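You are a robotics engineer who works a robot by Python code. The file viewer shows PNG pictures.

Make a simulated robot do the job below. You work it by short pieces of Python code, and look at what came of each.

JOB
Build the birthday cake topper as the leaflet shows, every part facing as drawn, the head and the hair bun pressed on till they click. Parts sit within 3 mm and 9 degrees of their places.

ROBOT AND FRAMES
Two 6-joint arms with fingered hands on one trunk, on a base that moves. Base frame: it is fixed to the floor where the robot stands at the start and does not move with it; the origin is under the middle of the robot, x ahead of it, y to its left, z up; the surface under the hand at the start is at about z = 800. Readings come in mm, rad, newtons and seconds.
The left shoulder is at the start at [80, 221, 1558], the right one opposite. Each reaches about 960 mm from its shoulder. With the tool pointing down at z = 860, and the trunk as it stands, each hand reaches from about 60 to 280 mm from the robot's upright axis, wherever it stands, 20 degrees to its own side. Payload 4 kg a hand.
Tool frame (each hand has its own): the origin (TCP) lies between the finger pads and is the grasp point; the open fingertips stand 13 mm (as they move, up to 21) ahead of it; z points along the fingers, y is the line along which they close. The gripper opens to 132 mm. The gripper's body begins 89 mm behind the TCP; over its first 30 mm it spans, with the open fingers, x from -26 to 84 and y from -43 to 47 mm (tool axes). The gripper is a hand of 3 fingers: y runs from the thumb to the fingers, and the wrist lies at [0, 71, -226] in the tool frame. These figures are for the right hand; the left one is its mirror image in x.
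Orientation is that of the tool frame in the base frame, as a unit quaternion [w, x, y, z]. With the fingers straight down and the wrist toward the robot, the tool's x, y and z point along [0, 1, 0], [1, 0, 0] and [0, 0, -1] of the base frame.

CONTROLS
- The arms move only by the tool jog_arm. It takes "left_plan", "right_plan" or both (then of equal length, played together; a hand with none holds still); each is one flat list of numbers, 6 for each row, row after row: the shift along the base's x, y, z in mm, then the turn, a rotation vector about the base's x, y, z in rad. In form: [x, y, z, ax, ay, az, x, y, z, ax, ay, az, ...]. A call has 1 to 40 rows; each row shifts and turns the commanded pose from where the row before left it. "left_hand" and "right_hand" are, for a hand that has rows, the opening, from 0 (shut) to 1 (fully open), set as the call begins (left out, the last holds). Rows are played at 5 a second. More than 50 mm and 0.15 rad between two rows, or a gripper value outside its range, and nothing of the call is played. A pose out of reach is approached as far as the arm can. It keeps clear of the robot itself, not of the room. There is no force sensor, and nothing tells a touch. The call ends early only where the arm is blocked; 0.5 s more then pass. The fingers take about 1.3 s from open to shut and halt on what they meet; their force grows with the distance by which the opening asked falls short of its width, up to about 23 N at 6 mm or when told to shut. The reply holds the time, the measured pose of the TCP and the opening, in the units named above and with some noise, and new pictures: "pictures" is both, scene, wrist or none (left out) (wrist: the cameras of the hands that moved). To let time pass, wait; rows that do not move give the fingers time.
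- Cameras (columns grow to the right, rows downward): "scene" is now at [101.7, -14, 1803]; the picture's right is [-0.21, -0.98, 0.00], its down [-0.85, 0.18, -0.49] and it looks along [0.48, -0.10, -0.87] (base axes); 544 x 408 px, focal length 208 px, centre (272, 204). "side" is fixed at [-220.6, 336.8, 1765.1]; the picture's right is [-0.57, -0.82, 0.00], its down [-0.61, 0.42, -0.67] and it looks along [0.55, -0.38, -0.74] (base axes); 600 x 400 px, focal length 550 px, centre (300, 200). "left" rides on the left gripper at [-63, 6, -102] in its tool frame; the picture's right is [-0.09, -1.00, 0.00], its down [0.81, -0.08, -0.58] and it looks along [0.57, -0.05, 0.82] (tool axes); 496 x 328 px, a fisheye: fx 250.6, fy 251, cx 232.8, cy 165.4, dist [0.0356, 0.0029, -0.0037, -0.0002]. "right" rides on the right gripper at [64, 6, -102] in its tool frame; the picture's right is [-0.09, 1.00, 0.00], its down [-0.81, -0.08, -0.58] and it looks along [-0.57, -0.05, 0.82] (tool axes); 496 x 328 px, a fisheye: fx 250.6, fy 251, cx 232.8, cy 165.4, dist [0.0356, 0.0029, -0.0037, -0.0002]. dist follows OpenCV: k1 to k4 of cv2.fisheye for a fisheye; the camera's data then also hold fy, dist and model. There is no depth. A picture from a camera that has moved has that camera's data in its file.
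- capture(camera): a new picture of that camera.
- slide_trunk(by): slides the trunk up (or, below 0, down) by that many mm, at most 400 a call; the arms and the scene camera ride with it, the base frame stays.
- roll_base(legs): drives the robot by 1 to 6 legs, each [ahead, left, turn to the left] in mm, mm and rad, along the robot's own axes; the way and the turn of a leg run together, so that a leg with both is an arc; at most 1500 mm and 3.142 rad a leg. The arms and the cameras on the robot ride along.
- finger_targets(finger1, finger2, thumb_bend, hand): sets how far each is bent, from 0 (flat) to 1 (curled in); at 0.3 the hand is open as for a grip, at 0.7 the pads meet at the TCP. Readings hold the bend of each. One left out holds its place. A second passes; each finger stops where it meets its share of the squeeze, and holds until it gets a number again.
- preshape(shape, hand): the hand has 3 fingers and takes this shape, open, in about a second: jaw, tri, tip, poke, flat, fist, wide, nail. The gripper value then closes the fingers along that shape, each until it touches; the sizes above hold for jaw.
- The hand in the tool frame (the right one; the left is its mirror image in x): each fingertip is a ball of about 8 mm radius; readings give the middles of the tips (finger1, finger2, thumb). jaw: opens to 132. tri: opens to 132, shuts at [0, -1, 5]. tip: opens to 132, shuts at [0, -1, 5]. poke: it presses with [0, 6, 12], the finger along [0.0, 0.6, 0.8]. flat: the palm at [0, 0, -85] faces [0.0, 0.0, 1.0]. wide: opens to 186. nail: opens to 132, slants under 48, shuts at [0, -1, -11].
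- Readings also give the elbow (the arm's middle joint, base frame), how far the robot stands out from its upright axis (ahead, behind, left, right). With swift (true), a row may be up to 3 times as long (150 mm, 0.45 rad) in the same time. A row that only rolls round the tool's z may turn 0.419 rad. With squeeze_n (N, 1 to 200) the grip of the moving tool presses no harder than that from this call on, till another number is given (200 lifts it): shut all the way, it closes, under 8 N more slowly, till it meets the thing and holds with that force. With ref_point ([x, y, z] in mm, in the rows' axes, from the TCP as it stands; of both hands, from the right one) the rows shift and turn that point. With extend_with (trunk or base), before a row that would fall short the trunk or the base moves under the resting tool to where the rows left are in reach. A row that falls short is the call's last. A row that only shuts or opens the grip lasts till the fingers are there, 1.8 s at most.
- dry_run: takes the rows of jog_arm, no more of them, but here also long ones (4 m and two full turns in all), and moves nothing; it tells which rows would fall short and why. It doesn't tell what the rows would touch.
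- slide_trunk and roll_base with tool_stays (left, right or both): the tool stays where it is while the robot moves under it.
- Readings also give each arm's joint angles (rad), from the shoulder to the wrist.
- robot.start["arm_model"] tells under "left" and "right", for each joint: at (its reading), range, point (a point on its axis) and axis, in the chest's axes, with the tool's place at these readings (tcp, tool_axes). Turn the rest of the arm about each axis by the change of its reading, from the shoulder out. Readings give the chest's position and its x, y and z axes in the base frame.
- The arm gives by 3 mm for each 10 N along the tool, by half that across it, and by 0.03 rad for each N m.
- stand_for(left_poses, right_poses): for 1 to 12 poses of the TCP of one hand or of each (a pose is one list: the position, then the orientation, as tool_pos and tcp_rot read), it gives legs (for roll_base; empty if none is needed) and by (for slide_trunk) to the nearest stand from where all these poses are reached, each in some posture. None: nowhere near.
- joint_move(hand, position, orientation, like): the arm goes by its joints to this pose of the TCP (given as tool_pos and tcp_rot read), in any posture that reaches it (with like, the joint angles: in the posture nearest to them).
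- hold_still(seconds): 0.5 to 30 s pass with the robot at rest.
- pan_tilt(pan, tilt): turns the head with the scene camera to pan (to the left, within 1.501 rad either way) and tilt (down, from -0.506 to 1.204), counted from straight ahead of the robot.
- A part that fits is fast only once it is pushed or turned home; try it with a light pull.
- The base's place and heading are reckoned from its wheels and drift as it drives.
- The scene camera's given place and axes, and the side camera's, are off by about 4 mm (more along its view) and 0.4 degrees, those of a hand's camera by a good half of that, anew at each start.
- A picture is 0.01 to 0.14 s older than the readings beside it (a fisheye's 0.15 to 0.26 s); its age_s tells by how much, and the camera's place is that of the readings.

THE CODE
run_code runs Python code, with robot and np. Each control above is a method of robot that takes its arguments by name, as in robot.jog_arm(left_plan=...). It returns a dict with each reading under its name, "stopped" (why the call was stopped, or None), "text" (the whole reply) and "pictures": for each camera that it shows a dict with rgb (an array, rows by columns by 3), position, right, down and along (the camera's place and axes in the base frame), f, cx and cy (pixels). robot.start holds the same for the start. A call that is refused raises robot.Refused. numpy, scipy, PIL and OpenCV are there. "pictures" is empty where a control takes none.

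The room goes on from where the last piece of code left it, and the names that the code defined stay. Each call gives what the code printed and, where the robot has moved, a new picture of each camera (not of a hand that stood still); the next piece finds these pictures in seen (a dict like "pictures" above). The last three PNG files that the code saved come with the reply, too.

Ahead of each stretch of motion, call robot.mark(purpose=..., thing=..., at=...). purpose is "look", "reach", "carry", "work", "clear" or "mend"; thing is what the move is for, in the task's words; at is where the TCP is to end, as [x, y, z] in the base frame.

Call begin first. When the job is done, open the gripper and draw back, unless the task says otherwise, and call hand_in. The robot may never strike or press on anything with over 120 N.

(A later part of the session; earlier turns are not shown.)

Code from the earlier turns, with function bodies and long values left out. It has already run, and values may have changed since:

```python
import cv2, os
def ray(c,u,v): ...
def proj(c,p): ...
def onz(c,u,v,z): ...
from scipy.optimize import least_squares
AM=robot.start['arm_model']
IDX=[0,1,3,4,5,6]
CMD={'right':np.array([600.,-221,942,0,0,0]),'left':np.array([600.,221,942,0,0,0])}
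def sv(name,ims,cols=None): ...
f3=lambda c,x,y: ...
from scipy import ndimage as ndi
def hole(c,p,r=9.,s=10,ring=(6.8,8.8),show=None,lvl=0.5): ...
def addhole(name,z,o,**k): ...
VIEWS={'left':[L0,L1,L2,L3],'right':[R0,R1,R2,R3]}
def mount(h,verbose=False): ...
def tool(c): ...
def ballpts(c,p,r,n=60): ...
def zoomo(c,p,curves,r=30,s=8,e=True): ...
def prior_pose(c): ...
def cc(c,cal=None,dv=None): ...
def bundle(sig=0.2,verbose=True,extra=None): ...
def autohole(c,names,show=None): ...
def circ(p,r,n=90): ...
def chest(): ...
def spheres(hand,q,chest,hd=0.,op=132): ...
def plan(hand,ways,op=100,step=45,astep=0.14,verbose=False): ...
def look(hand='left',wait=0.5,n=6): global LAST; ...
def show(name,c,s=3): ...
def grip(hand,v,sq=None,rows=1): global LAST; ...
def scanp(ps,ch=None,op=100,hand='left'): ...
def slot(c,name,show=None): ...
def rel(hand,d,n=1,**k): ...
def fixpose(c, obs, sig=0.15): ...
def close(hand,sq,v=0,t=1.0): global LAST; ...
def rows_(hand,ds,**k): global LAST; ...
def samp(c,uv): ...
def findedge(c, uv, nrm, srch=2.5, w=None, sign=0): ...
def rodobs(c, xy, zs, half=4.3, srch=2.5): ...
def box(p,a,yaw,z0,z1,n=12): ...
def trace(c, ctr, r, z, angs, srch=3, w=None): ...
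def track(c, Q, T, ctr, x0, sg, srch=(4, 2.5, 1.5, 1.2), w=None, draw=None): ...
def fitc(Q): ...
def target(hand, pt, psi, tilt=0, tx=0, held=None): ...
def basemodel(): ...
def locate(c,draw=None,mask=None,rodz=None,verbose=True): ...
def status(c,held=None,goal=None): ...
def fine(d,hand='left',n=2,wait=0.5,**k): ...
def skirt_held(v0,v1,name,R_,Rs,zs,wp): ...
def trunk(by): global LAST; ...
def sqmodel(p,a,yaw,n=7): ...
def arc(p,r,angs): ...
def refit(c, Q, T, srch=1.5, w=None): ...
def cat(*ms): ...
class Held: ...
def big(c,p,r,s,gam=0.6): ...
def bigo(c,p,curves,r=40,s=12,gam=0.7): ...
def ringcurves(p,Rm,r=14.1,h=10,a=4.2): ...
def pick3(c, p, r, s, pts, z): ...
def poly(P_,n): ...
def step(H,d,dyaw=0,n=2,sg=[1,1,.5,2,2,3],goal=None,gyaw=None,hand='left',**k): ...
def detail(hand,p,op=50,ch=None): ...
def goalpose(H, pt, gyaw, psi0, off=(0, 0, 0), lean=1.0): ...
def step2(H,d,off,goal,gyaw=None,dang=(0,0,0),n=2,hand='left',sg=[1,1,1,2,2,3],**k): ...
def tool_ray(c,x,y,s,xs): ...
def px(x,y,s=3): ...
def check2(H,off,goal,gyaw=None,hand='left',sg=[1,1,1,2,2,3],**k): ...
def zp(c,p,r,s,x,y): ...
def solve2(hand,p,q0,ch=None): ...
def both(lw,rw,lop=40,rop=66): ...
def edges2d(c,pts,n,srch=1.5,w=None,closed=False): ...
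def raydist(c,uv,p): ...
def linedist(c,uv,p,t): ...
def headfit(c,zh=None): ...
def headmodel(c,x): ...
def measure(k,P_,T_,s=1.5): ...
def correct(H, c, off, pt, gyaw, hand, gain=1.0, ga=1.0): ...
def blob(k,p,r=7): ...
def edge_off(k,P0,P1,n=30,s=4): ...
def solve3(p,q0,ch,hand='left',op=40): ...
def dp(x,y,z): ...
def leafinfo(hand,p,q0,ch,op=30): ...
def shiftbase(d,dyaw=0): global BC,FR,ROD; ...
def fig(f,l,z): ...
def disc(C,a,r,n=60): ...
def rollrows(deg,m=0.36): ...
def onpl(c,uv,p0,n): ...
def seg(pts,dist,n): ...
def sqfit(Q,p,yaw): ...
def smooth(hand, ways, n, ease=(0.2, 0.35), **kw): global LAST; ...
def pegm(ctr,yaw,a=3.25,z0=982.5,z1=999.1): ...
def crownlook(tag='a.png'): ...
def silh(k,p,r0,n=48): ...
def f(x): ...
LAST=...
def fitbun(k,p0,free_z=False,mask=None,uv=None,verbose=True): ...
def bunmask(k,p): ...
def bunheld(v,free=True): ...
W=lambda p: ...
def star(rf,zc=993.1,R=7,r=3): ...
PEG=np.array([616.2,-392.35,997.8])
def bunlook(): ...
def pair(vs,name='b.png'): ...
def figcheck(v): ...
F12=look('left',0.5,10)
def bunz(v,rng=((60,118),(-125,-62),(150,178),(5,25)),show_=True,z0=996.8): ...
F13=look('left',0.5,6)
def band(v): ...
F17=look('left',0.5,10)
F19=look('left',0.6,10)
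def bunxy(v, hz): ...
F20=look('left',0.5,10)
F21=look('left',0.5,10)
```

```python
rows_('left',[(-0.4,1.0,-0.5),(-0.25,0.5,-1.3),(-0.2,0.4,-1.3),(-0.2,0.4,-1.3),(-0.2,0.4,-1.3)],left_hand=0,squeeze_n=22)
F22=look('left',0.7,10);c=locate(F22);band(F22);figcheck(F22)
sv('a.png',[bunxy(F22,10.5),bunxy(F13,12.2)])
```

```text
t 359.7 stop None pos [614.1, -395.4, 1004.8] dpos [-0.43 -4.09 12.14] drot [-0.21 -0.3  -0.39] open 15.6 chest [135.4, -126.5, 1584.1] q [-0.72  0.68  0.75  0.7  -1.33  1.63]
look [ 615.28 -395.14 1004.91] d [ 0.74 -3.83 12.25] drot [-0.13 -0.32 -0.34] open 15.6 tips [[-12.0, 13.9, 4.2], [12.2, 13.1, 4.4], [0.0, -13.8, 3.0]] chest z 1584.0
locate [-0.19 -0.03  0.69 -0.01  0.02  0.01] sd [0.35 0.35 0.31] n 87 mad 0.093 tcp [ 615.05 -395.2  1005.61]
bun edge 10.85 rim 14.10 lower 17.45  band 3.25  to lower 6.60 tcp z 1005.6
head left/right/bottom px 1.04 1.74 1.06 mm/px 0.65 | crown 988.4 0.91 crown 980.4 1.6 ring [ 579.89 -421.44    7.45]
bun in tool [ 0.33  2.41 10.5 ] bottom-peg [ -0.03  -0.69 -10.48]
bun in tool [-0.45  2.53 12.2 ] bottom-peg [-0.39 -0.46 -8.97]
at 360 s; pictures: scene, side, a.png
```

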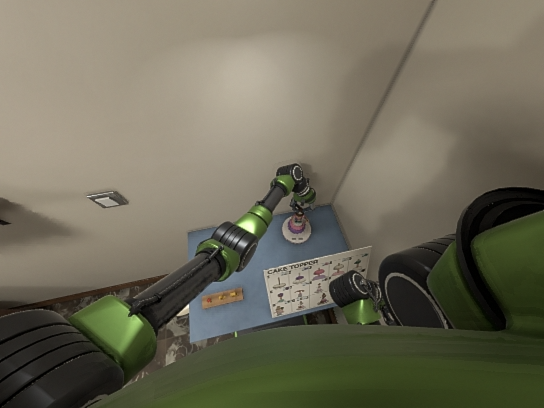

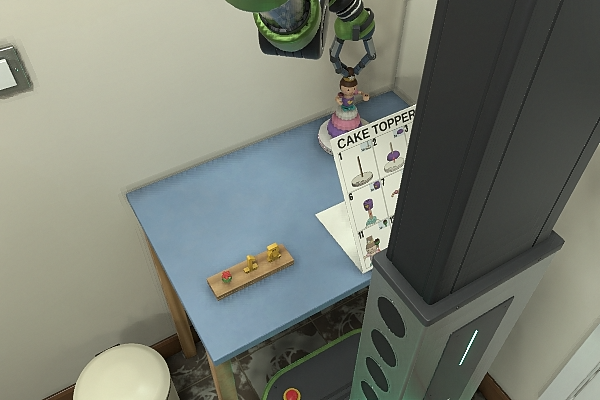

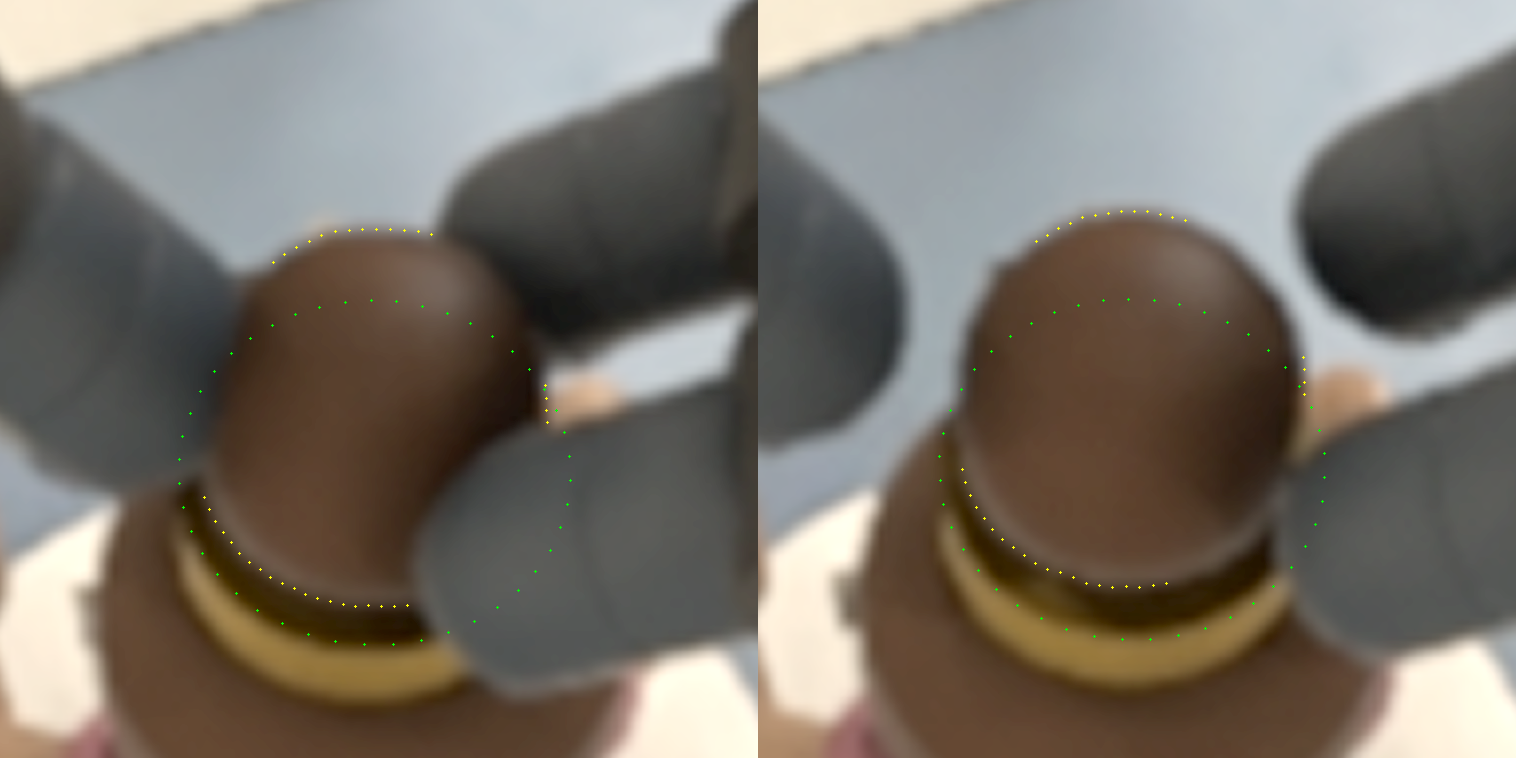

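```python
d=np.array([616.0,-394.3,1003.3])-CMD['left'][:3]
rows_('left',[d/5]*5)
rows_('left',[(0,0,0)]*4+[(0.1,-0.2,1),(0,-0.1,1)],left_hand=0,squeeze_n=2)
F23=look('left',0.5,10);c=locate(F23);band(F23)
rows_('left',[(0,0,0.8)]*5)
F24=look('left',0.5,10);c=locate(F24);band(F24);figcheck(F24)
pair([F22,F23,F24],'a.png')
```

```text
t 361.7 stop None pos [616.1, -394.7, 1006.7] dpos [ 0.1 -0.4  3.4] drot [ 0.25  0.04 -0.28] open 15.3 chest [136.5, -127.3, 1584.8] q [-0.72  0.68  0.76  0.7  -1.34  1.64]
t 363.4 stop None pos [615.9, -395.0, 1007.6] dpos [-0.2 -0.4  2.3] drot [ 0.36  0.01 -0.28] open 14.1 chest [137.0, -127.6, 1584.9] q [-0.72  0.68  0.76  0.7  -1.35  1.64]
look [ 616.03 -395.34 1007.95] d [-0.07 -0.74  2.65] drot [ 0.24  0.18 -0.29] open 13.7 tips [[-11.8, 14.6, 4.1], [12.4, 14.2, 5.4], [-0.2, -17.0, 3.6]] chest z 1584.9
locate [-0.65  0.04  0.18 -0.    0.02  0.01] sd [0.37 0.35 0.29] n 88 mad 0.126 tcp [ 615.34 -395.32 1008.14]
bun edge 10.90 rim 14.15 lower 17.50  band 3.25  to lower 6.60 tcp z 1008.1
t 366.3 stop None pos [615.7, -395.4, 1012.1] dpos [-0.4 -0.8  2.8] drot [ 0.29  0.15 -0.28] open 12.5 chest [137.0, -127.8, 1584.9] q [-0.72  0.67  0.78  0.7  -1.36  1.65]
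look [ 615.54 -394.68 1011.63] d [-0.56 -0.08  2.33] drot [ 0.29  0.11 -0.3 ] open 11.9 tips [[-12.2, 13.5, 6.3], [12.4, 14.2, 5.4], [-0.2, -15.2, 4.2]] chest z 1584.9
locate [ 0.07 -0.37  0.34 -0.03  0.    0.01] sd [0.34 0.38 0.3 ] n 89 mad 0.102 tcp [ 615.6  -395.11 1011.96]
bun edge 10.50 rim 13.65 lower 16.95  band 3.15  to lower 6.45 tcp z 1012.0
head left/right/bottom px 1.09 1.51 0.63 mm/px 0.67 | crown 988.4 0.1 crown 980.4 0.85 ring [ 579.6  -421.53    7.5 ]
at 367 s; pictures: scene, left, side, a.png
```

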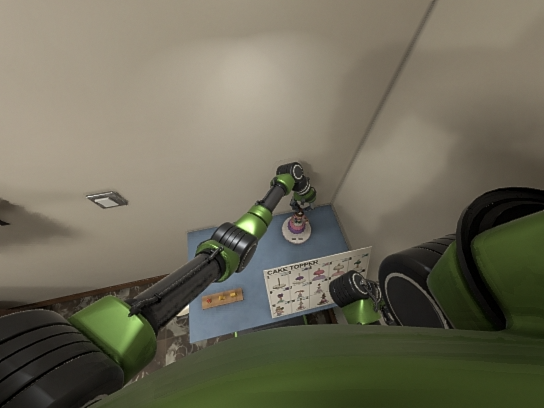

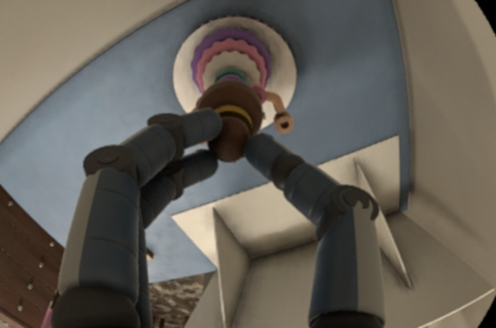

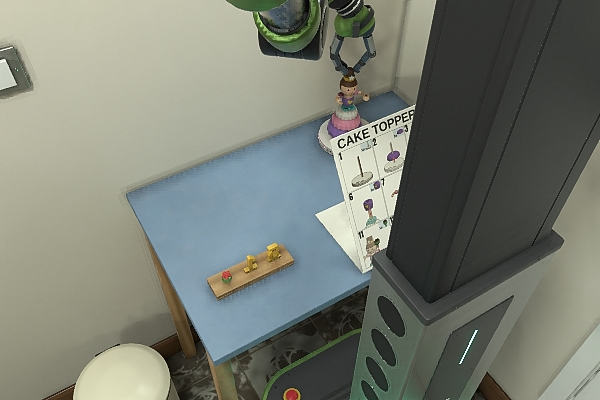

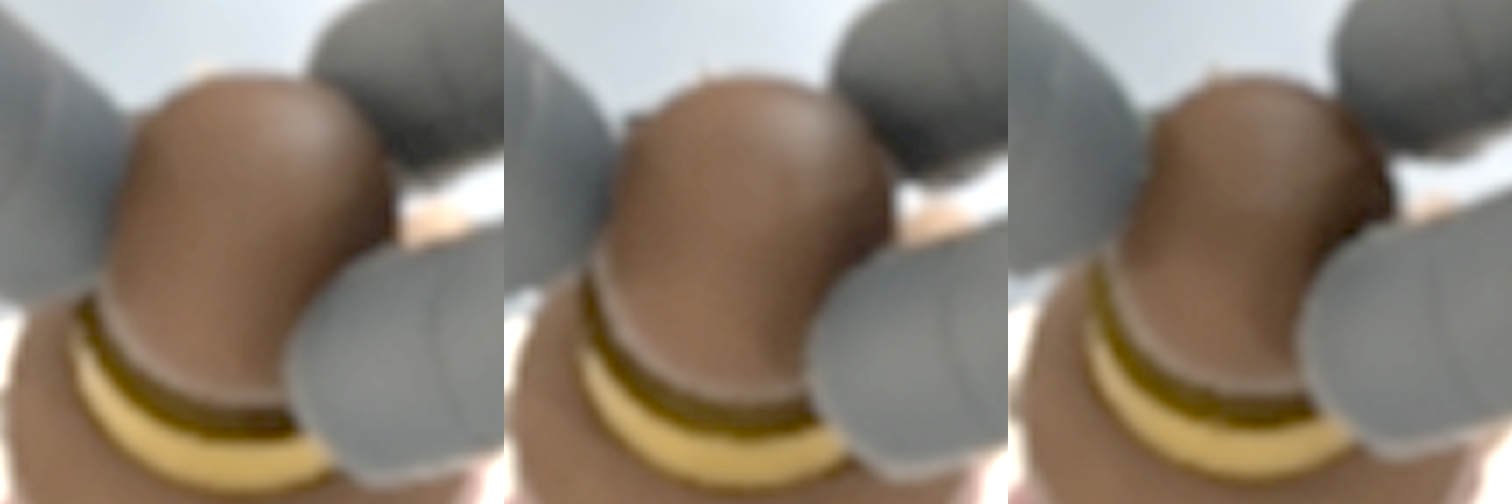

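```python
rows_('left',[(0,0,0),(0,0,0),(0,0,0),(-0.5,0,-1.5),(-0.5,0.1,-2),(0,0,-2),(0,0,-1.2)],left_hand=0.17)
F25=look('left',0.5,10);c=locate(F25);band(F25);figcheck(F25)
i0=bunxy(F25,c['tcp'][2]-996.2)
pair([F12,F13,F25],'a.png')
```

```text
t 369.2 stop None pos [614.2, -394.6, 1005.7] dpos [-0.9 -0.1  3.1] drot [ 0.29  0.15 -0.28] open 21.4 chest [137.5, -128.8, 1584.1] q [-0.72  0.68  0.76  0.7  -1.34  1.64]
look [ 614.77 -394.51 1005.47] d [-0.33 -0.01  2.87] drot [ 0.22  0.12 -0.26] open 21.4 tips [[-12.2, 18.6, 6.2], [11.1, 19.4, 5.2], [-0.3, -21.1, 3.8]] chest z 1584.1
locate [-0.08 -0.16 -0.09 -0.02 -0.    0.01] sd [0.34 0.36 0.28] n 90 mad 0.107 tcp [ 614.69 -394.7  1005.37]
bun edge 10.25 rim 13.60 lower 17.05  band 3.35  to lower 6.80 tcp z 1005.4
head left/right/bottom px 1.07 1.53 0.6 mm/px 0.64 | crown 988.4 -0.03 crown 980.4 0.83 ring [ 579.58 -421.2     7.56]
bun in tool [-0.32  2.38  9.16] bottom-peg [ 0.07 -0.53 -9.39]
at 370 s; pictures: scene, left, side, a.png
```

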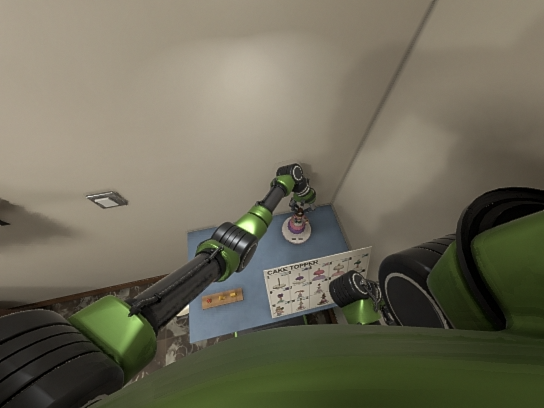

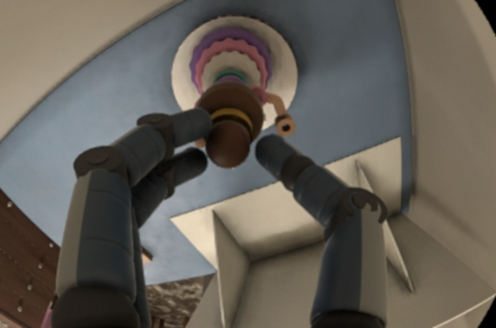

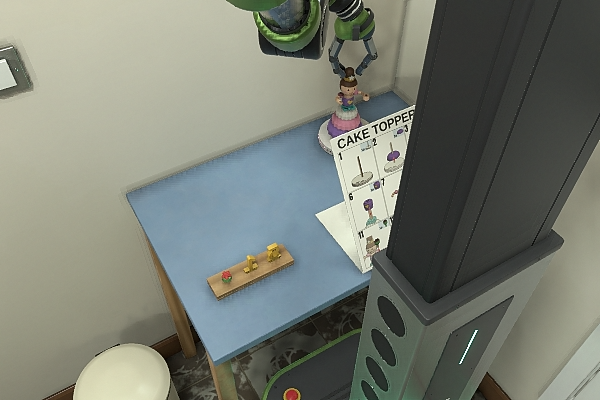

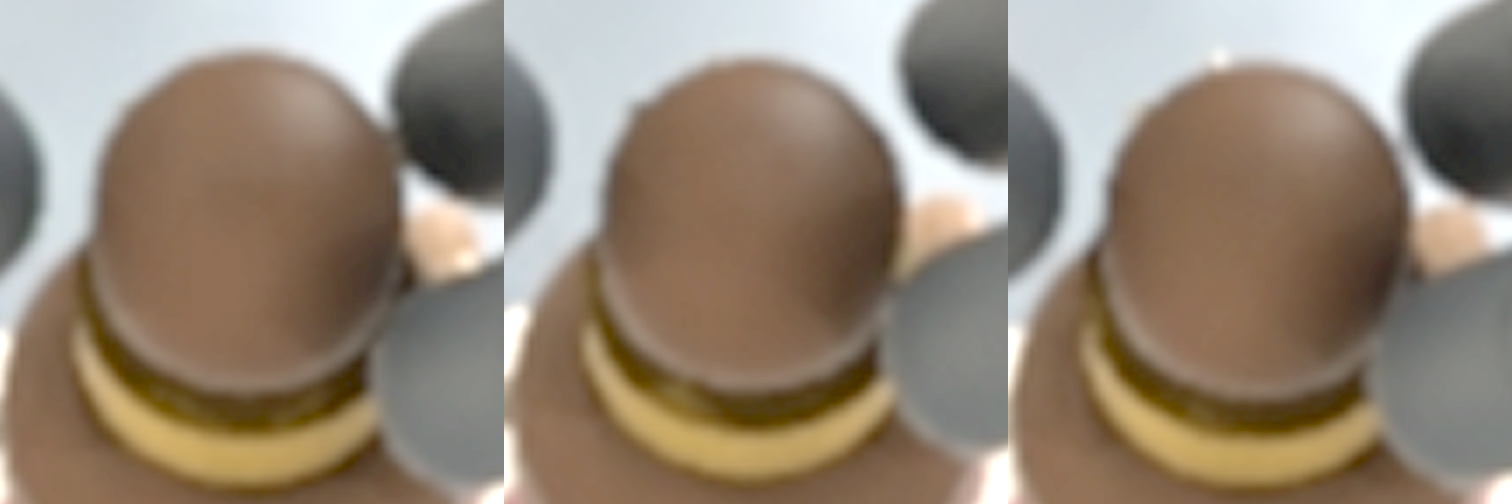

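```python
close('left',1.5,t=0.8)
F26=look('left',0,8);c=locate(F26);band(F26)
rows_('left',[(0,0,0.8)]*5)
F27=look('left',0.5,10);c=locate(F27);band(F27);figcheck(F27)
pair([F25,F26,F27],'a.png')
```

```text
t 370.6 stop None pos [614.2, -394.1, 1005.5] dpos [-0.9  0.4  2.9] drot [ 0.36  0.01 -0.28] open 14.2 chest [137.5, -128.5, 1584.1] q [-0.72  0.68  0.76  0.7  -1.34  1.64]
[[-11.9, 16.4, 5.5], [12.5, 15.0, 6.1], [0.3, -17.7, 3.2]] [0.65, 0.65, 0.65]
   371.4 14.3 [[-11.9, 16.4, 5.5], [12.5, 15.0, 6.1], [0.3, -17.7, 3.2]] [614.2, -394.1, 1005.5]
look [ 614.84 -394.32 1005.44] d [-0.26  0.18  2.84] drot [ 0.27  0.04 -0.26] open 14.3 tips [[-11.9, 16.4, 5.5], [12.5, 15.0, 6.1], [0.3, -17.7, 3.2]] chest z 1584.1
locate [-0.28 -0.22 -0.18 -0.02  0.01  0.01] sd [0.34 0.37 0.29] n 87 mad 0.09 tcp [ 614.54 -394.6  1005.26]
bun edge 10.05 rim 13.35 lower 16.85  band 3.30  to lower 6.80 tcp z 1005.3
t 372.6 stop None pos [614.5, -394.2, 1008.4] dpos [-0.6  0.3  1.8] drot [ 0.29  0.15 -0.28] open 14.2 chest [137.5, -128.8, 1584.1] q [-0.72  0.67  0.78  0.7  -1.35  1.64]
look [ 614.5  -394.5  1007.88] d [-0.6   0.    1.28] drot [ 0.22  0.15 -0.29] open 14.2 tips [[-11.9, 16.4, 5.5], [12.5, 15.0, 6.1], [0.3, -17.7, 3.2]] chest z 1584.1
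locate [-0.04  0.41 -0.16  0.   -0.01 -0.  ] sd [0.34 0.36 0.28] n 88 mad 0.106 tcp [ 614.49 -394.07 1007.71]
bun edge 9.70 rim 13.15 lower 16.60  band 3.45  to lower 6.90 tcp z 1007.7
head left/right/bottom px 1.29 1.64 0.4 mm/px 0.65 | crown 988.4 -0.84 crown 980.4 0.08 ring [ 579.58 -421.35    7.47]
at 373 s; pictures: scene, left, side, a.png
```

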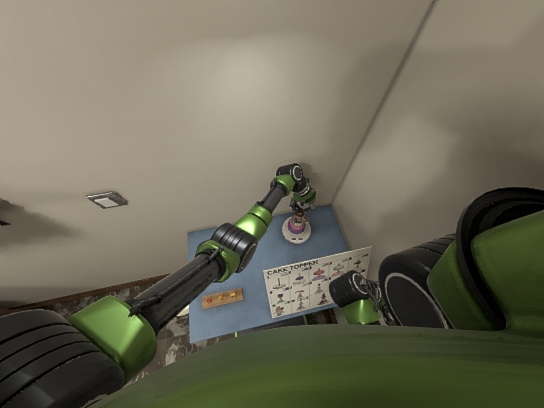

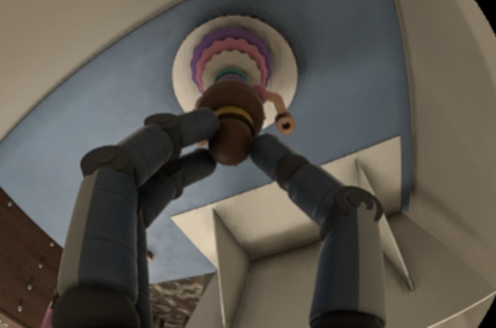

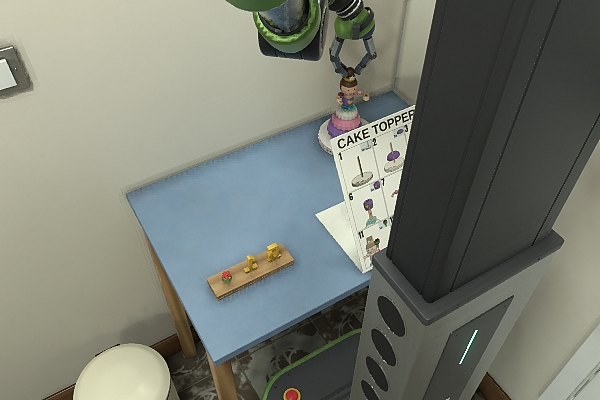

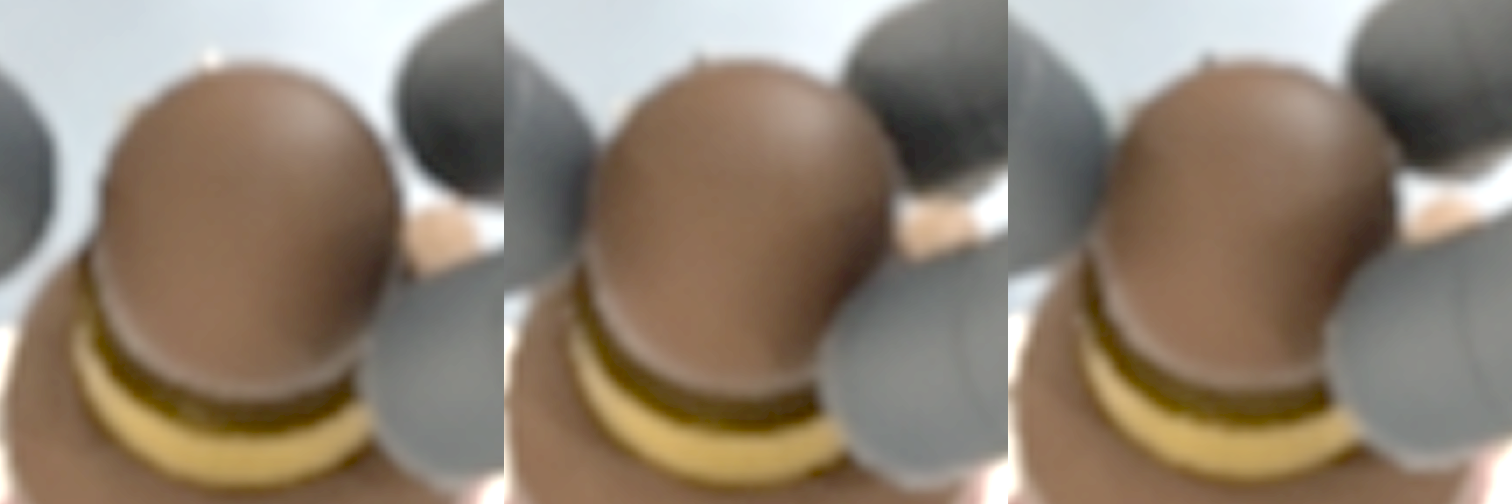

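```python
pb=np.array([384,96,822.])
cand=[]
for i,v in enumerate(VIEWS['left']):
    try: c=cc(v)
    except Exception as e: continue
    d=pb-c['position'];u=proj(c,pb)
    if d@c['along']>0 and 12<u[0]<480 and 8<u[1]<320 and np.linalg.norm(d)<330: cand.append((np.linalg.norm(d),i))
cand.sort();print([(round(a),i) for a,i in cand])
ims=[]
for a,i in cand[:18]:
    c=cc(VIEWS['left'][i]);r_=int(30*250/a)+4;im=cv2.resize(big(c,pb,r_,6)[::-1,::-1],(250,250)).copy();cv2.putText(im,'%d'%i,(4,14),0,0.5,(255,0,0),1);ims.append(im)
sv('a.png',ims,6)
```

```text
[(151, 73), (153, 72), (163, 74), (165, 77), (168, 76), (170, 71), (170, 70), (174, 78), (182, 75), (183, 60), (187, 59), (232, 85), (242, 86), (257, 2), (276, 91), (301, 99), (304, 102)]
at 373 s; pictures: a.png
```

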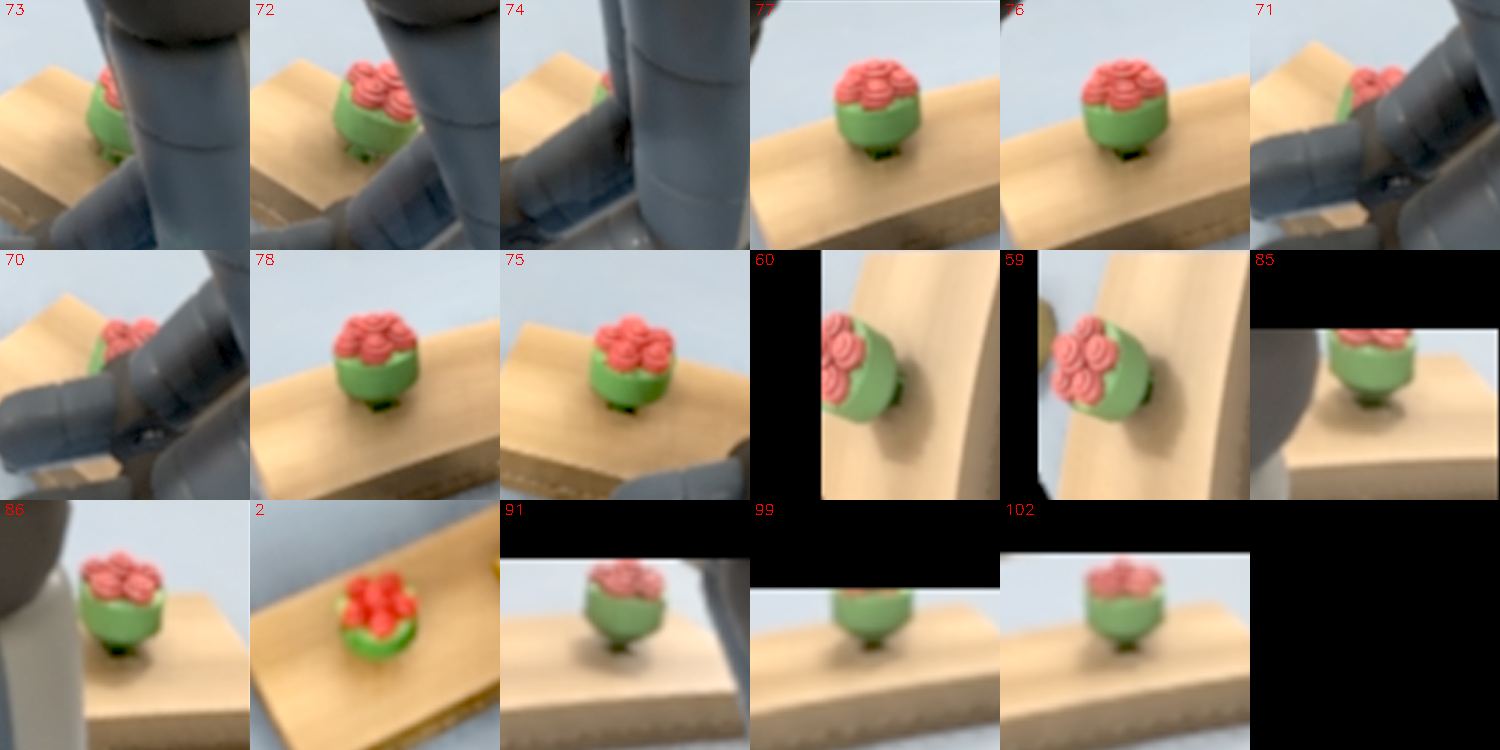

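```python
def greenmask(c,p,r=26,s=5):
    u,v=proj(c,p);g=np.mgrid[-r*s:r*s+1,-r*s:r*s+1]/s;uv=np.stack([u+g[1],v+g[0]],-1);S=samp(c,uv)
    gr=(S[...,1]-S[...,0])/(S.sum(-1)+20);red=(S[...,0]-S[...,1])/(S.sum(-1)+20)
    return uv,gr,red,S
ids=[77,76,78,75,59,86,91,102]
obs=[]
for i in ids:
    c=cc(VIEWS['left'][i]);uv,gr,red,S=greenmask(c,pb)
    m=(gr>0.0);lab,k=ndi.label(m);m=lab==np.argmax(np.bincount(lab.ravel())[1:])+1
    # lateral extent of the cup across the view
    pts=uv[m];d=np.array([ray(c,*x) for x in pts[::7]]);az=np.unwrap(np.arctan2(d[:,1],d[:,0]));lo,hi=np.percentile(az,[0.2,99.8])
    obs.append((c['position'],(lo+hi)/2,(hi-lo)/2))
def f(x): return np.array([(x[0]-p[0])*np.sin(a)-(x[1]-p[1])*np.cos(a) for p,a,h in obs])
r=least_squares(f,pb[:2],loss='cauchy',f_scale=0.5);print(r.x,r.fun);BQ=r.x
print([round(np.sin(h)*np.linalg.norm(p[:2]-BQ),1) for p,a,h in obs])
prof=[(3,811),(10.8,819),(10.8,828)]
ims=[]
for i in ids:
    c=cc(VIEWS['left'][i]);a=np.linalg.norm(pb-c['position']);r_=int(20*250/a)+2
    ims.append(cv2.resize(bigo(c,np.r_[BQ,822],[(arc(np.r_[BQ,z],rr,np.arange(0,360,10))[0],col) for (rr,z),col in zip(prof+[(4,836)],[(255,255,0),(0,0,255),(255,0,255),(0,255,255)])],r=r_,s=380/(2*r_)),(380,380)))
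sv('a.png',ims,4)
```

```text
[379.91  97.73] [ 2.18  2.57 -0.71  0.02  1.77 -2.98  0.01 -0.07]
[np.float64(12.8), np.float64(12.6), np.float64(16.6), np.float64(17.6), np.float64(10.3), np.float64(18.7), np.float64(27.7), np.float64(29.4)]
at 373 s; pictures: a.png
```

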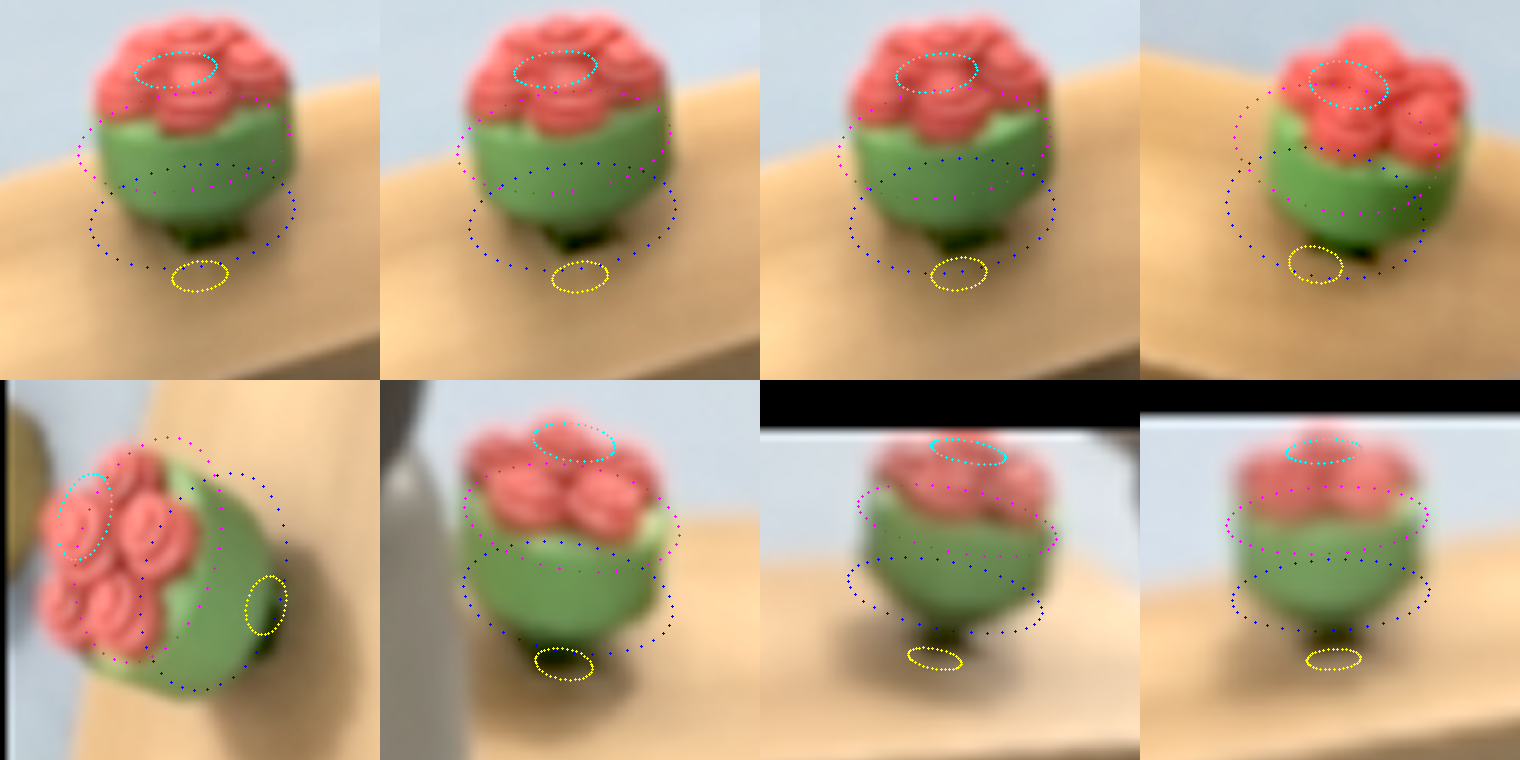

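```python
def cupobs(c,p,r=26):
    uv,gr,red,S=greenmask(c,p,r)
    q=(S[...,1]-np.maximum(S[...,0],S[...,2]))/(S.sum(-1)+20);m=q>0.012;lab,k=ndi.label(m);m=lab==np.argmax(np.bincount(lab.ravel())[1:])+1
    m&=(uv[...,1]<327)&(uv[...,0]<495)&(uv[...,1]>0)&(uv[...,0]>0)
    pts=uv[m&~ndi.binary_erosion(m)];d=np.array([ray(c,*x) for x in pts]);a0=np.arctan2(*(p-c['position'])[1::-1]);az=(np.arctan2(d[:,1],d[:,0])-a0+np.pi)%(2*np.pi)-np.pi+a0;lo,hi=np.percentile(az,[1,99])
    return c['position'],(lo+hi)/2,(hi-lo)/2
obs=[cupobs(cc(VIEWS['left'][i]),pb) for i in ids]
def f(x): return np.array([(x[0]-p[0])*np.sin(a)-(x[1]-p[1])*np.cos(a) for p,a,h in obs])
r=least_squares(f,pb[:2],loss='cauchy',f_scale=0.5);print(r.x,r.fun);BQ=r.x
print([round(float(np.sin(h)*np.linalg.norm(p[:2]-BQ)),1) for p,a,h in obs],[round(float(np.degrees(a))) for p,a,h in obs])
prof=[(3.5,813),(10.2,821),(10.2,830),(4,838)]
def drawbq(ids,prof):
    ims=[]
    for i in ids:
        c=cc(VIEWS['left'][i]);a=np.linalg.norm(pb-c['position']);r_=int(20*250/a)+2
        ims.append(cv2.resize(bigo(c,np.r_[BQ,824],[(arc(np.r_[BQ,z],rr,np.arange(0,360,10))[0],col) for (rr,z),col in zip(prof,[(255,255,0),(0,0,255),(255,0,255),(0,255,255)])],r=r_,s=380/(2*r_)),(380,380)))
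    sv('a.png',ims,4)
drawbq(ids,prof)
```

```text
[384.77  95.1 ] [ 0.01  0.62  0.4  -0.1   0.53  1.18  0.22 -1.04]
[10.5, 10.4, 10.5, 10.0, 9.8, 10.7, 11.0, 11.2] [-22, -21, -22, 0, 165, 155, 142, 160]
at 373 s; pictures: a.png
```

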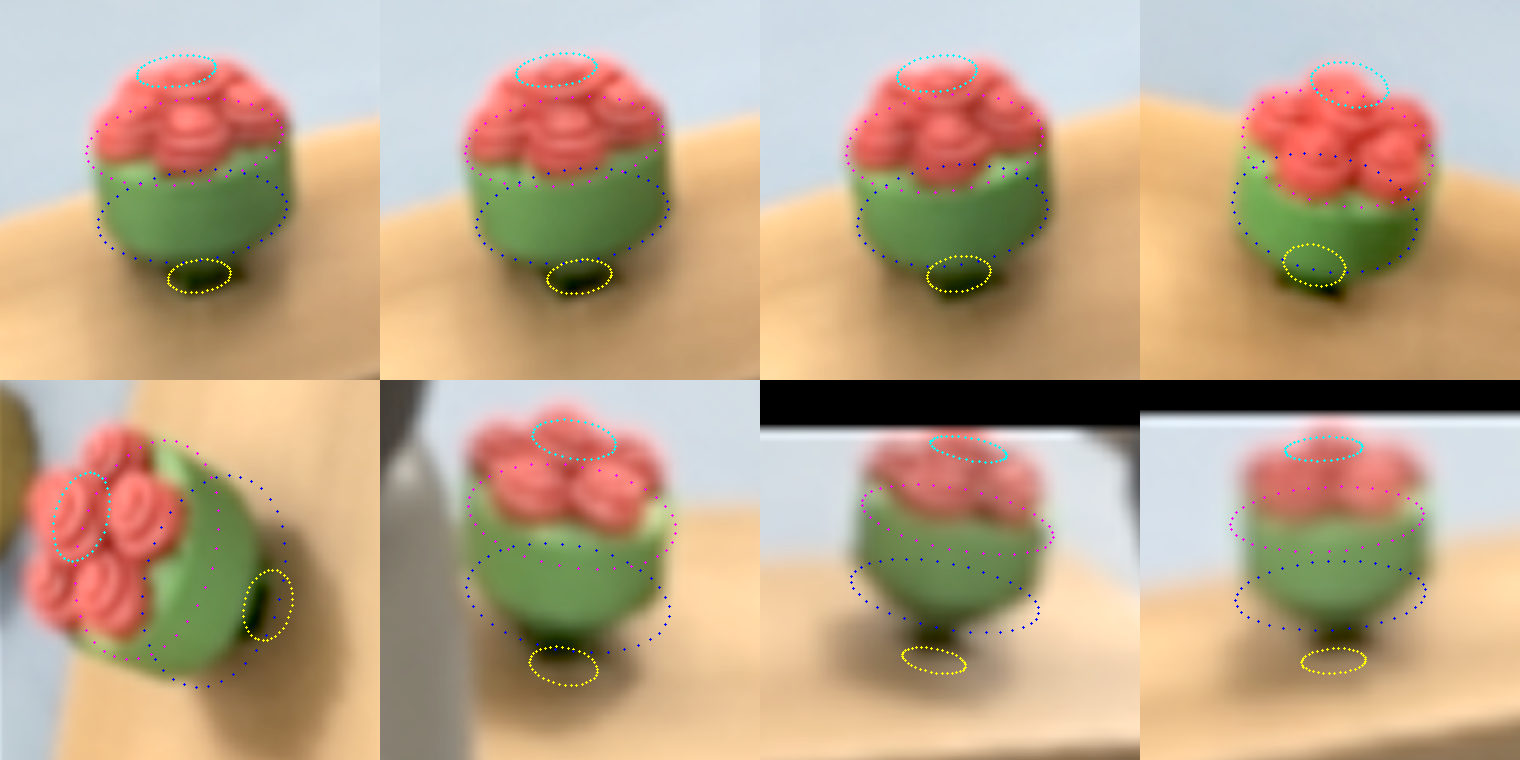

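```python
print(np.array(AM['left']['range'])[IDX])
q=np.array(LAST['left_joint angles']);ch=chest()
for ps in (60,80,100,110,120,128,140,150,164):
    q=solve3([580,-421,957,ps,0,0],q,ch,op=40)
print()
q=np.array(LAST['left_joint angles'])
for p in ([560,-200,1000,56],[450,0,900,56],[383,96,832,56],[383,96,832,80],[383,96,832,100],[383,96,832,120],[383,96,832,135],[383,96,832,164]):
    q=solve3([*p,0,0],q,ch,op=50)
print()
q=np.array(LAST['left_joint angles'])
for p in ([560,-200,1000,56],[450,0,900,56],[383,96,832,30],[383,96,832,0],[383,96,832,-30],[383,96,832,-60],[383,96,832,-90],[383,96,832,-120],[383,96,832,-150],[383,96,832,-180],[383,96,832,-196],[480,-100,950,-196],[580,-421,957,-196],[580,-421,957,-210],[580,-421,957,-225]):
    q=solve3([*p,0,0],q,ch,op=50)
```

```text
[[-1.87  1.87]
 [-1.15  2.16]
 [ 0.03  2.57]
 [-2.86  2.86]
 [-2.01  2.01]
 [-3.    3.  ]]
[ 580 -421  957   60    0    0] e 0 m 0.11 3 [ 50. 125. 157.] [-0.79  0.75  0.46  0.76 -1.09  1.58]
[ 580 -421  957   80    0    0] e 0 m 0.37 3 [ 45. 119. 137.] [-0.81  0.61  0.72  0.65 -0.95  1.99]
[ 580 -421  957  100    0    0] e 0 m 0.49 3 [ 49. 120. 121.] [-0.84  0.54  0.84  0.44 -0.8   2.44]
[ 580 -421  957  110    0    0] e 0 m 0.29 6 [ 53. 124. 117.] [-0.87  0.52  0.88  0.28 -0.74  2.71]
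[ 580 -421  957  120    0    0] e 0 m 0.0 6 [ 60. 129. 115.] [-0.89  0.51  0.89  0.1  -0.71  3.  ]
[ 580 -421  957  128    0    0] e 0 m -0.24 6 [ 66. 134. 115.] [-0.91  0.51  0.89 -0.06 -0.71  3.24]
[ 580 -421  957  140    0    0] e 0 m -0.58 6 [ 70. 144. 117.] [-0.93  0.52  0.88 -0.28 -0.74  3.59]
[ 580 -421  957  150    0    0] e 0 m -0.85 6 [ 64. 152. 120.] [-0.95  0.54  0.84 -0.44 -0.8   3.85]
[ 580 -421  957  164    0    0] e 0 m -1.17 6 [ 59. 152. 126.] [-0.98  0.59  0.77 -0.6  -0.9   4.18]

[ 560 -200 1000   56    0    0] e 0 m 0.31 5 [ 79. 347. 121.] [-0.48  0.15  1.55  0.71 -1.7   1.62]
[450   0 900  56   0   0] e 0 m 0.25 5 [202. 539. 112.] [-0.04 -0.29  1.7   0.62 -1.76  1.1 ]
[383  96 832  56   0   0] e 0 m 0.24 5 [274. 573. 188.] [ 0.4  -0.36  1.55  0.4  -1.77  0.6 ]
[383  96 832  80   0   0] e 0 m 0.39 5 [274. 555. 185.] [ 0.51 -0.41  1.58  0.55 -1.62  0.85]
[383  96 832 100   0   0] e 0 m 0.56 5 [277. 539. 193.] [ 0.57 -0.46  1.61  0.66 -1.45  1.05]
[383  96 832 120   0   0] e 0 m 0.63 1 [288. 525. 209.] [ 0.6  -0.52  1.64  0.74 -1.24  1.26]
[383  96 832 135   0   0] e 0 m 0.59 1 [300. 520. 212.] [ 0.58 -0.56  1.66  0.79 -1.05  1.44]
[383  96 832 164   0   0] e 0 m 0.53 1 [288. 540. 212.] [ 0.39 -0.62  1.68  0.72 -0.58  2.02]

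[ 560 -200 1000   56    0    0] e 0 m 0.31 5 [ 79. 347. 121.] [-0.48  0.15  1.55  0.71 -1.7   1.62]
[450   0 900  56   0   0] e 0 m 0.25 5 [202. 539. 112.] [-0.04 -0.29  1.7   0.62 -1.76  1.1 ]
[383  96 832  30   0   0] e 0 m 0.14 5 [251. 589. 189.] [ 0.27 -0.33  1.52  0.21 -1.87  0.31]
[383  96 832   0   0   0] e 0 m 0.1 5 [240. 603. 169.] [ 0.11 -0.31  1.51 -0.03 -1.9  -0.04]
[383  96 832 -30   0   0] e 0 m 0.16 5 [247. 613. 168.] [-0.05 -0.33  1.53 -0.27 -1.85 -0.39]
[383  96 832 -60   0   0] e 0 m 0.3 5 [271. 587. 142.] [-0.2  -0.38  1.56 -0.47 -1.7  -0.72]
[383  96 832 -90   0   0] e 0 m 0.53 5 [306. 576. 131.] [-0.31 -0.45  1.61 -0.64 -1.48 -1.03]
[ 383   96  832 -120    0    0] e 0 m 0.61 1 [320. 583. 144.] [-0.34 -0.54  1.65 -0.77 -1.15 -1.35]
[ 383   96  832 -150    0    0] e 0 m 0.54 1 [297. 607. 174.] [-0.2  -0.61  1.68 -0.79 -0.7  -1.83]
[ 383   96  832 -180    0    0] e 0 m -0.42 6 [286. 578. 210.] [ 0.18 -0.64  1.69  0.2  -0.36 -3.42]
[ 383   96  832 -196    0    0] e 0 m -1.26 6 [288. 540. 212.] [ 0.39 -0.62  1.68  0.72 -0.58 -4.26]
[ 480 -100  950 -196    0    0] e 0 m 0.44 6 [179. 467.  59.] [-0.67 -0.35  1.9  -0.36 -0.94 -2.56]
[ 580 -421  957 -196    0    0] e 0 m 0.41 3 [ 59. 152. 126.] [-0.98  0.59  0.76 -0.6  -0.9  -2.11]
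[ 580 -421  957 -210    0    0] e 0 m 0.49 3 [ 64. 152. 120.] [-0.95  0.54  0.84 -0.44 -0.8  -2.43]
[ 580 -421  957 -225    0    0] e 0 m 0.16 6 [ 72. 140. 116.] [-0.92  0.51  0.89 -0.19 -0.72 -2.84]
at 373 s; pictures: none, as the robot has not moved
```

```python
BQ=np.array([382.8,95.6])
PS=-145.;yv=np.array([np.cos(np.radians(PS)),np.sin(np.radians(PS)),0])
g=np.r_[BQ,848]-2.3*yv-np.array([-1.0,-0.3,2])
ways=[[614,-392,1032,56,0,0],[575,-280,1025,42,0,-5],[505,-110,965,-8,0,-15],[440,20,920,-72,0,-6],[g[0]+4,g[1]-4,882,-135,0,0],[*g,PS,0,0]]
plan('left',ways,op=50,verbose=True)
```

```text
[ 615. -394. 1007.   56.    0.    0.] [-0.71  0.69  0.74  0.71 -1.34  1.63] 0.2 [ 13. 156. 168.]
[ 612. -388. 1032.   55.    0.   -0.] [-0.71  0.64  0.9   0.69 -1.44  1.68] 0.1 [ 15. 163. 160.]
[ 601. -353. 1030.   52.    0.   -2.] [-0.69  0.54  1.07  0.67 -1.55  1.66] 0.0 [ 28. 198. 143.]
[ 585. -307. 1027.   46.    0.   -4.] [-0.66  0.42  1.26  0.64 -1.68  1.6 ] 0.0 [ 48. 242. 131.]
[ 572. -272. 1024.   40.    0.   -5.] [-0.64  0.33  1.38  0.61 -1.78  1.53] 0.0 [ 64. 270. 120.]
[ 561. -244. 1018.   35.    0.   -7.] [-0.63  0.27  1.46  0.58 -1.86  1.43] 0.0 [ 78. 291. 102.]
[ 551. -218. 1011.   28.    0.   -9.] [-0.62  0.2   1.53  0.53 -1.92  1.31] 0.0 [ 94. 311.  85.]
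[ 541. -194. 1001.   21.    0.  -11.] [-0.61  0.14  1.59  0.48 -1.96  1.18] 0.0 [110. 331.  72.]
[ 532. -171.  992.   14.    0.  -12.] [-0.59  0.08  1.64  0.42 -2.    1.03] 0.0 [126. 351.  62.]
[ 523. -150.  982.    7.    0.  -14.] [-0.58  0.02  1.68  0.35 -2.02  0.87] 0.0 [141. 371.  57.]
[ 514. -130.  973.   -0.    0.  -15.] [-0.56 -0.04  1.72  0.28 -2.03  0.7 ] 3.0 [153. 391.  54.]
[ 506. -111.  966.   -7.    0.  -15.] [-0.54 -0.09  1.75  0.22 -2.03  0.54] 7.7 [161. 411.  54.]
[498. -94. 960. -14.   0. -15.] [-0.51 -0.13  1.77  0.16 -2.03  0.37] 12.7 [167. 430.  43.]
[490. -78. 954. -21.   0. -14.] [-0.49 -0.16  1.78  0.09 -2.03  0.21] 16.6 [174. 450.  36.]
[483. -62. 949. -28.   0. -13.] [-0.46 -0.19  1.79  0.02 -2.03  0.04] 18.7 [181. 470.  39.]
[475. -47. 944. -35.   0. -12.] [-0.44 -0.21  1.8  -0.05 -2.03 -0.12] 18.2 [190. 489.  50.]
[469. -33. 939. -42.   0. -11.] [-0.42 -0.23  1.8  -0.13 -2.03 -0.28] 14.4 [196. 507.  65.]
[462. -20. 935. -49.   0. -10.] [-0.4  -0.25  1.8  -0.21 -2.03 -0.43] 6.9 [202. 514.  82.]
[455.  -7. 931. -55.   0.  -9.] [-0.4  -0.27  1.81 -0.28 -2.02 -0.57] 0.0 [209. 519.  99.]
[449.   5. 926. -62.   0.  -7.] [-0.39 -0.29  1.81 -0.35 -1.97 -0.69] 0.0 [217. 524. 115.]
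[443.  16. 922. -69.   0.  -6.] [-0.39 -0.32  1.81 -0.41 -1.92 -0.81] 0.0 [227. 528. 122.]
[436.  26. 918. -76.   0.  -6.] [-0.39 -0.35  1.82 -0.47 -1.86 -0.92] 0.0 [238. 533. 120.]
[430.  36. 914. -83.   0.  -5.] [-0.39 -0.38  1.83 -0.52 -1.79 -1.02] 0.0 [250. 538. 119.]
[424.  46. 911. -90.   0.  -4.] [-0.39 -0.41  1.84 -0.56 -1.72 -1.11] 0.0 [263. 543. 120.]
[418.  55. 909. -97.   0.  -3.] [-0.39 -0.45  1.85 -0.6  -1.64 -1.2 ] 0.0 [276. 549. 122.]
[ 412.   64.  906. -104.    0.   -2.] [-0.39 -0.48  1.86 -0.64 -1.56 -1.28] 0.0 [289. 555. 126.]
[ 406.   72.  902. -110.    0.   -1.] [-0.39 -0.52  1.87 -0.67 -1.46 -1.36] 0.0 [295. 561. 132.]
[ 401.   80.  898. -117.    0.   -1.] [-0.38 -0.56  1.88 -0.7  -1.36 -1.44] 0.0 [301. 569. 139.]
[ 396.   86.  893. -124.    0.   -0.] [-0.36 -0.59  1.87 -0.73 -1.24 -1.52] 0.0 [304. 577. 148.]
[ 392.   91.  886. -131.    0.   -0.] [-0.33 -0.62  1.86 -0.74 -1.12 -1.6 ] 0.0 [302. 586. 157.]
[ 388.   95.  875. -138.    0.    0.] [-0.28 -0.63  1.83 -0.75 -0.98 -1.7 ] 0.0 [300. 595. 166.]
[ 386.   97.  846. -145.    0.    0.] [-0.22 -0.62  1.73 -0.78 -0.8  -1.77] 0.0 [298. 603. 171.]
31 rows; clear [ 13. 156.  36.] err 18.7 q [-0.22 -0.62  1.73 -0.78 -0.8  -1.77] | left hand would fall short: row 10, 11, 12, 13, 14, 15, 16, 17, 18, 19, 20, 21, 23 (row 10: joint 5 at its end (1 is at the shoulder); short by 23.0 mm and 0.122 rad; another posture of the arm reaches the last pose; with extend_with the robot looks for a plac
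at 373 s; pictures: scene, side
```

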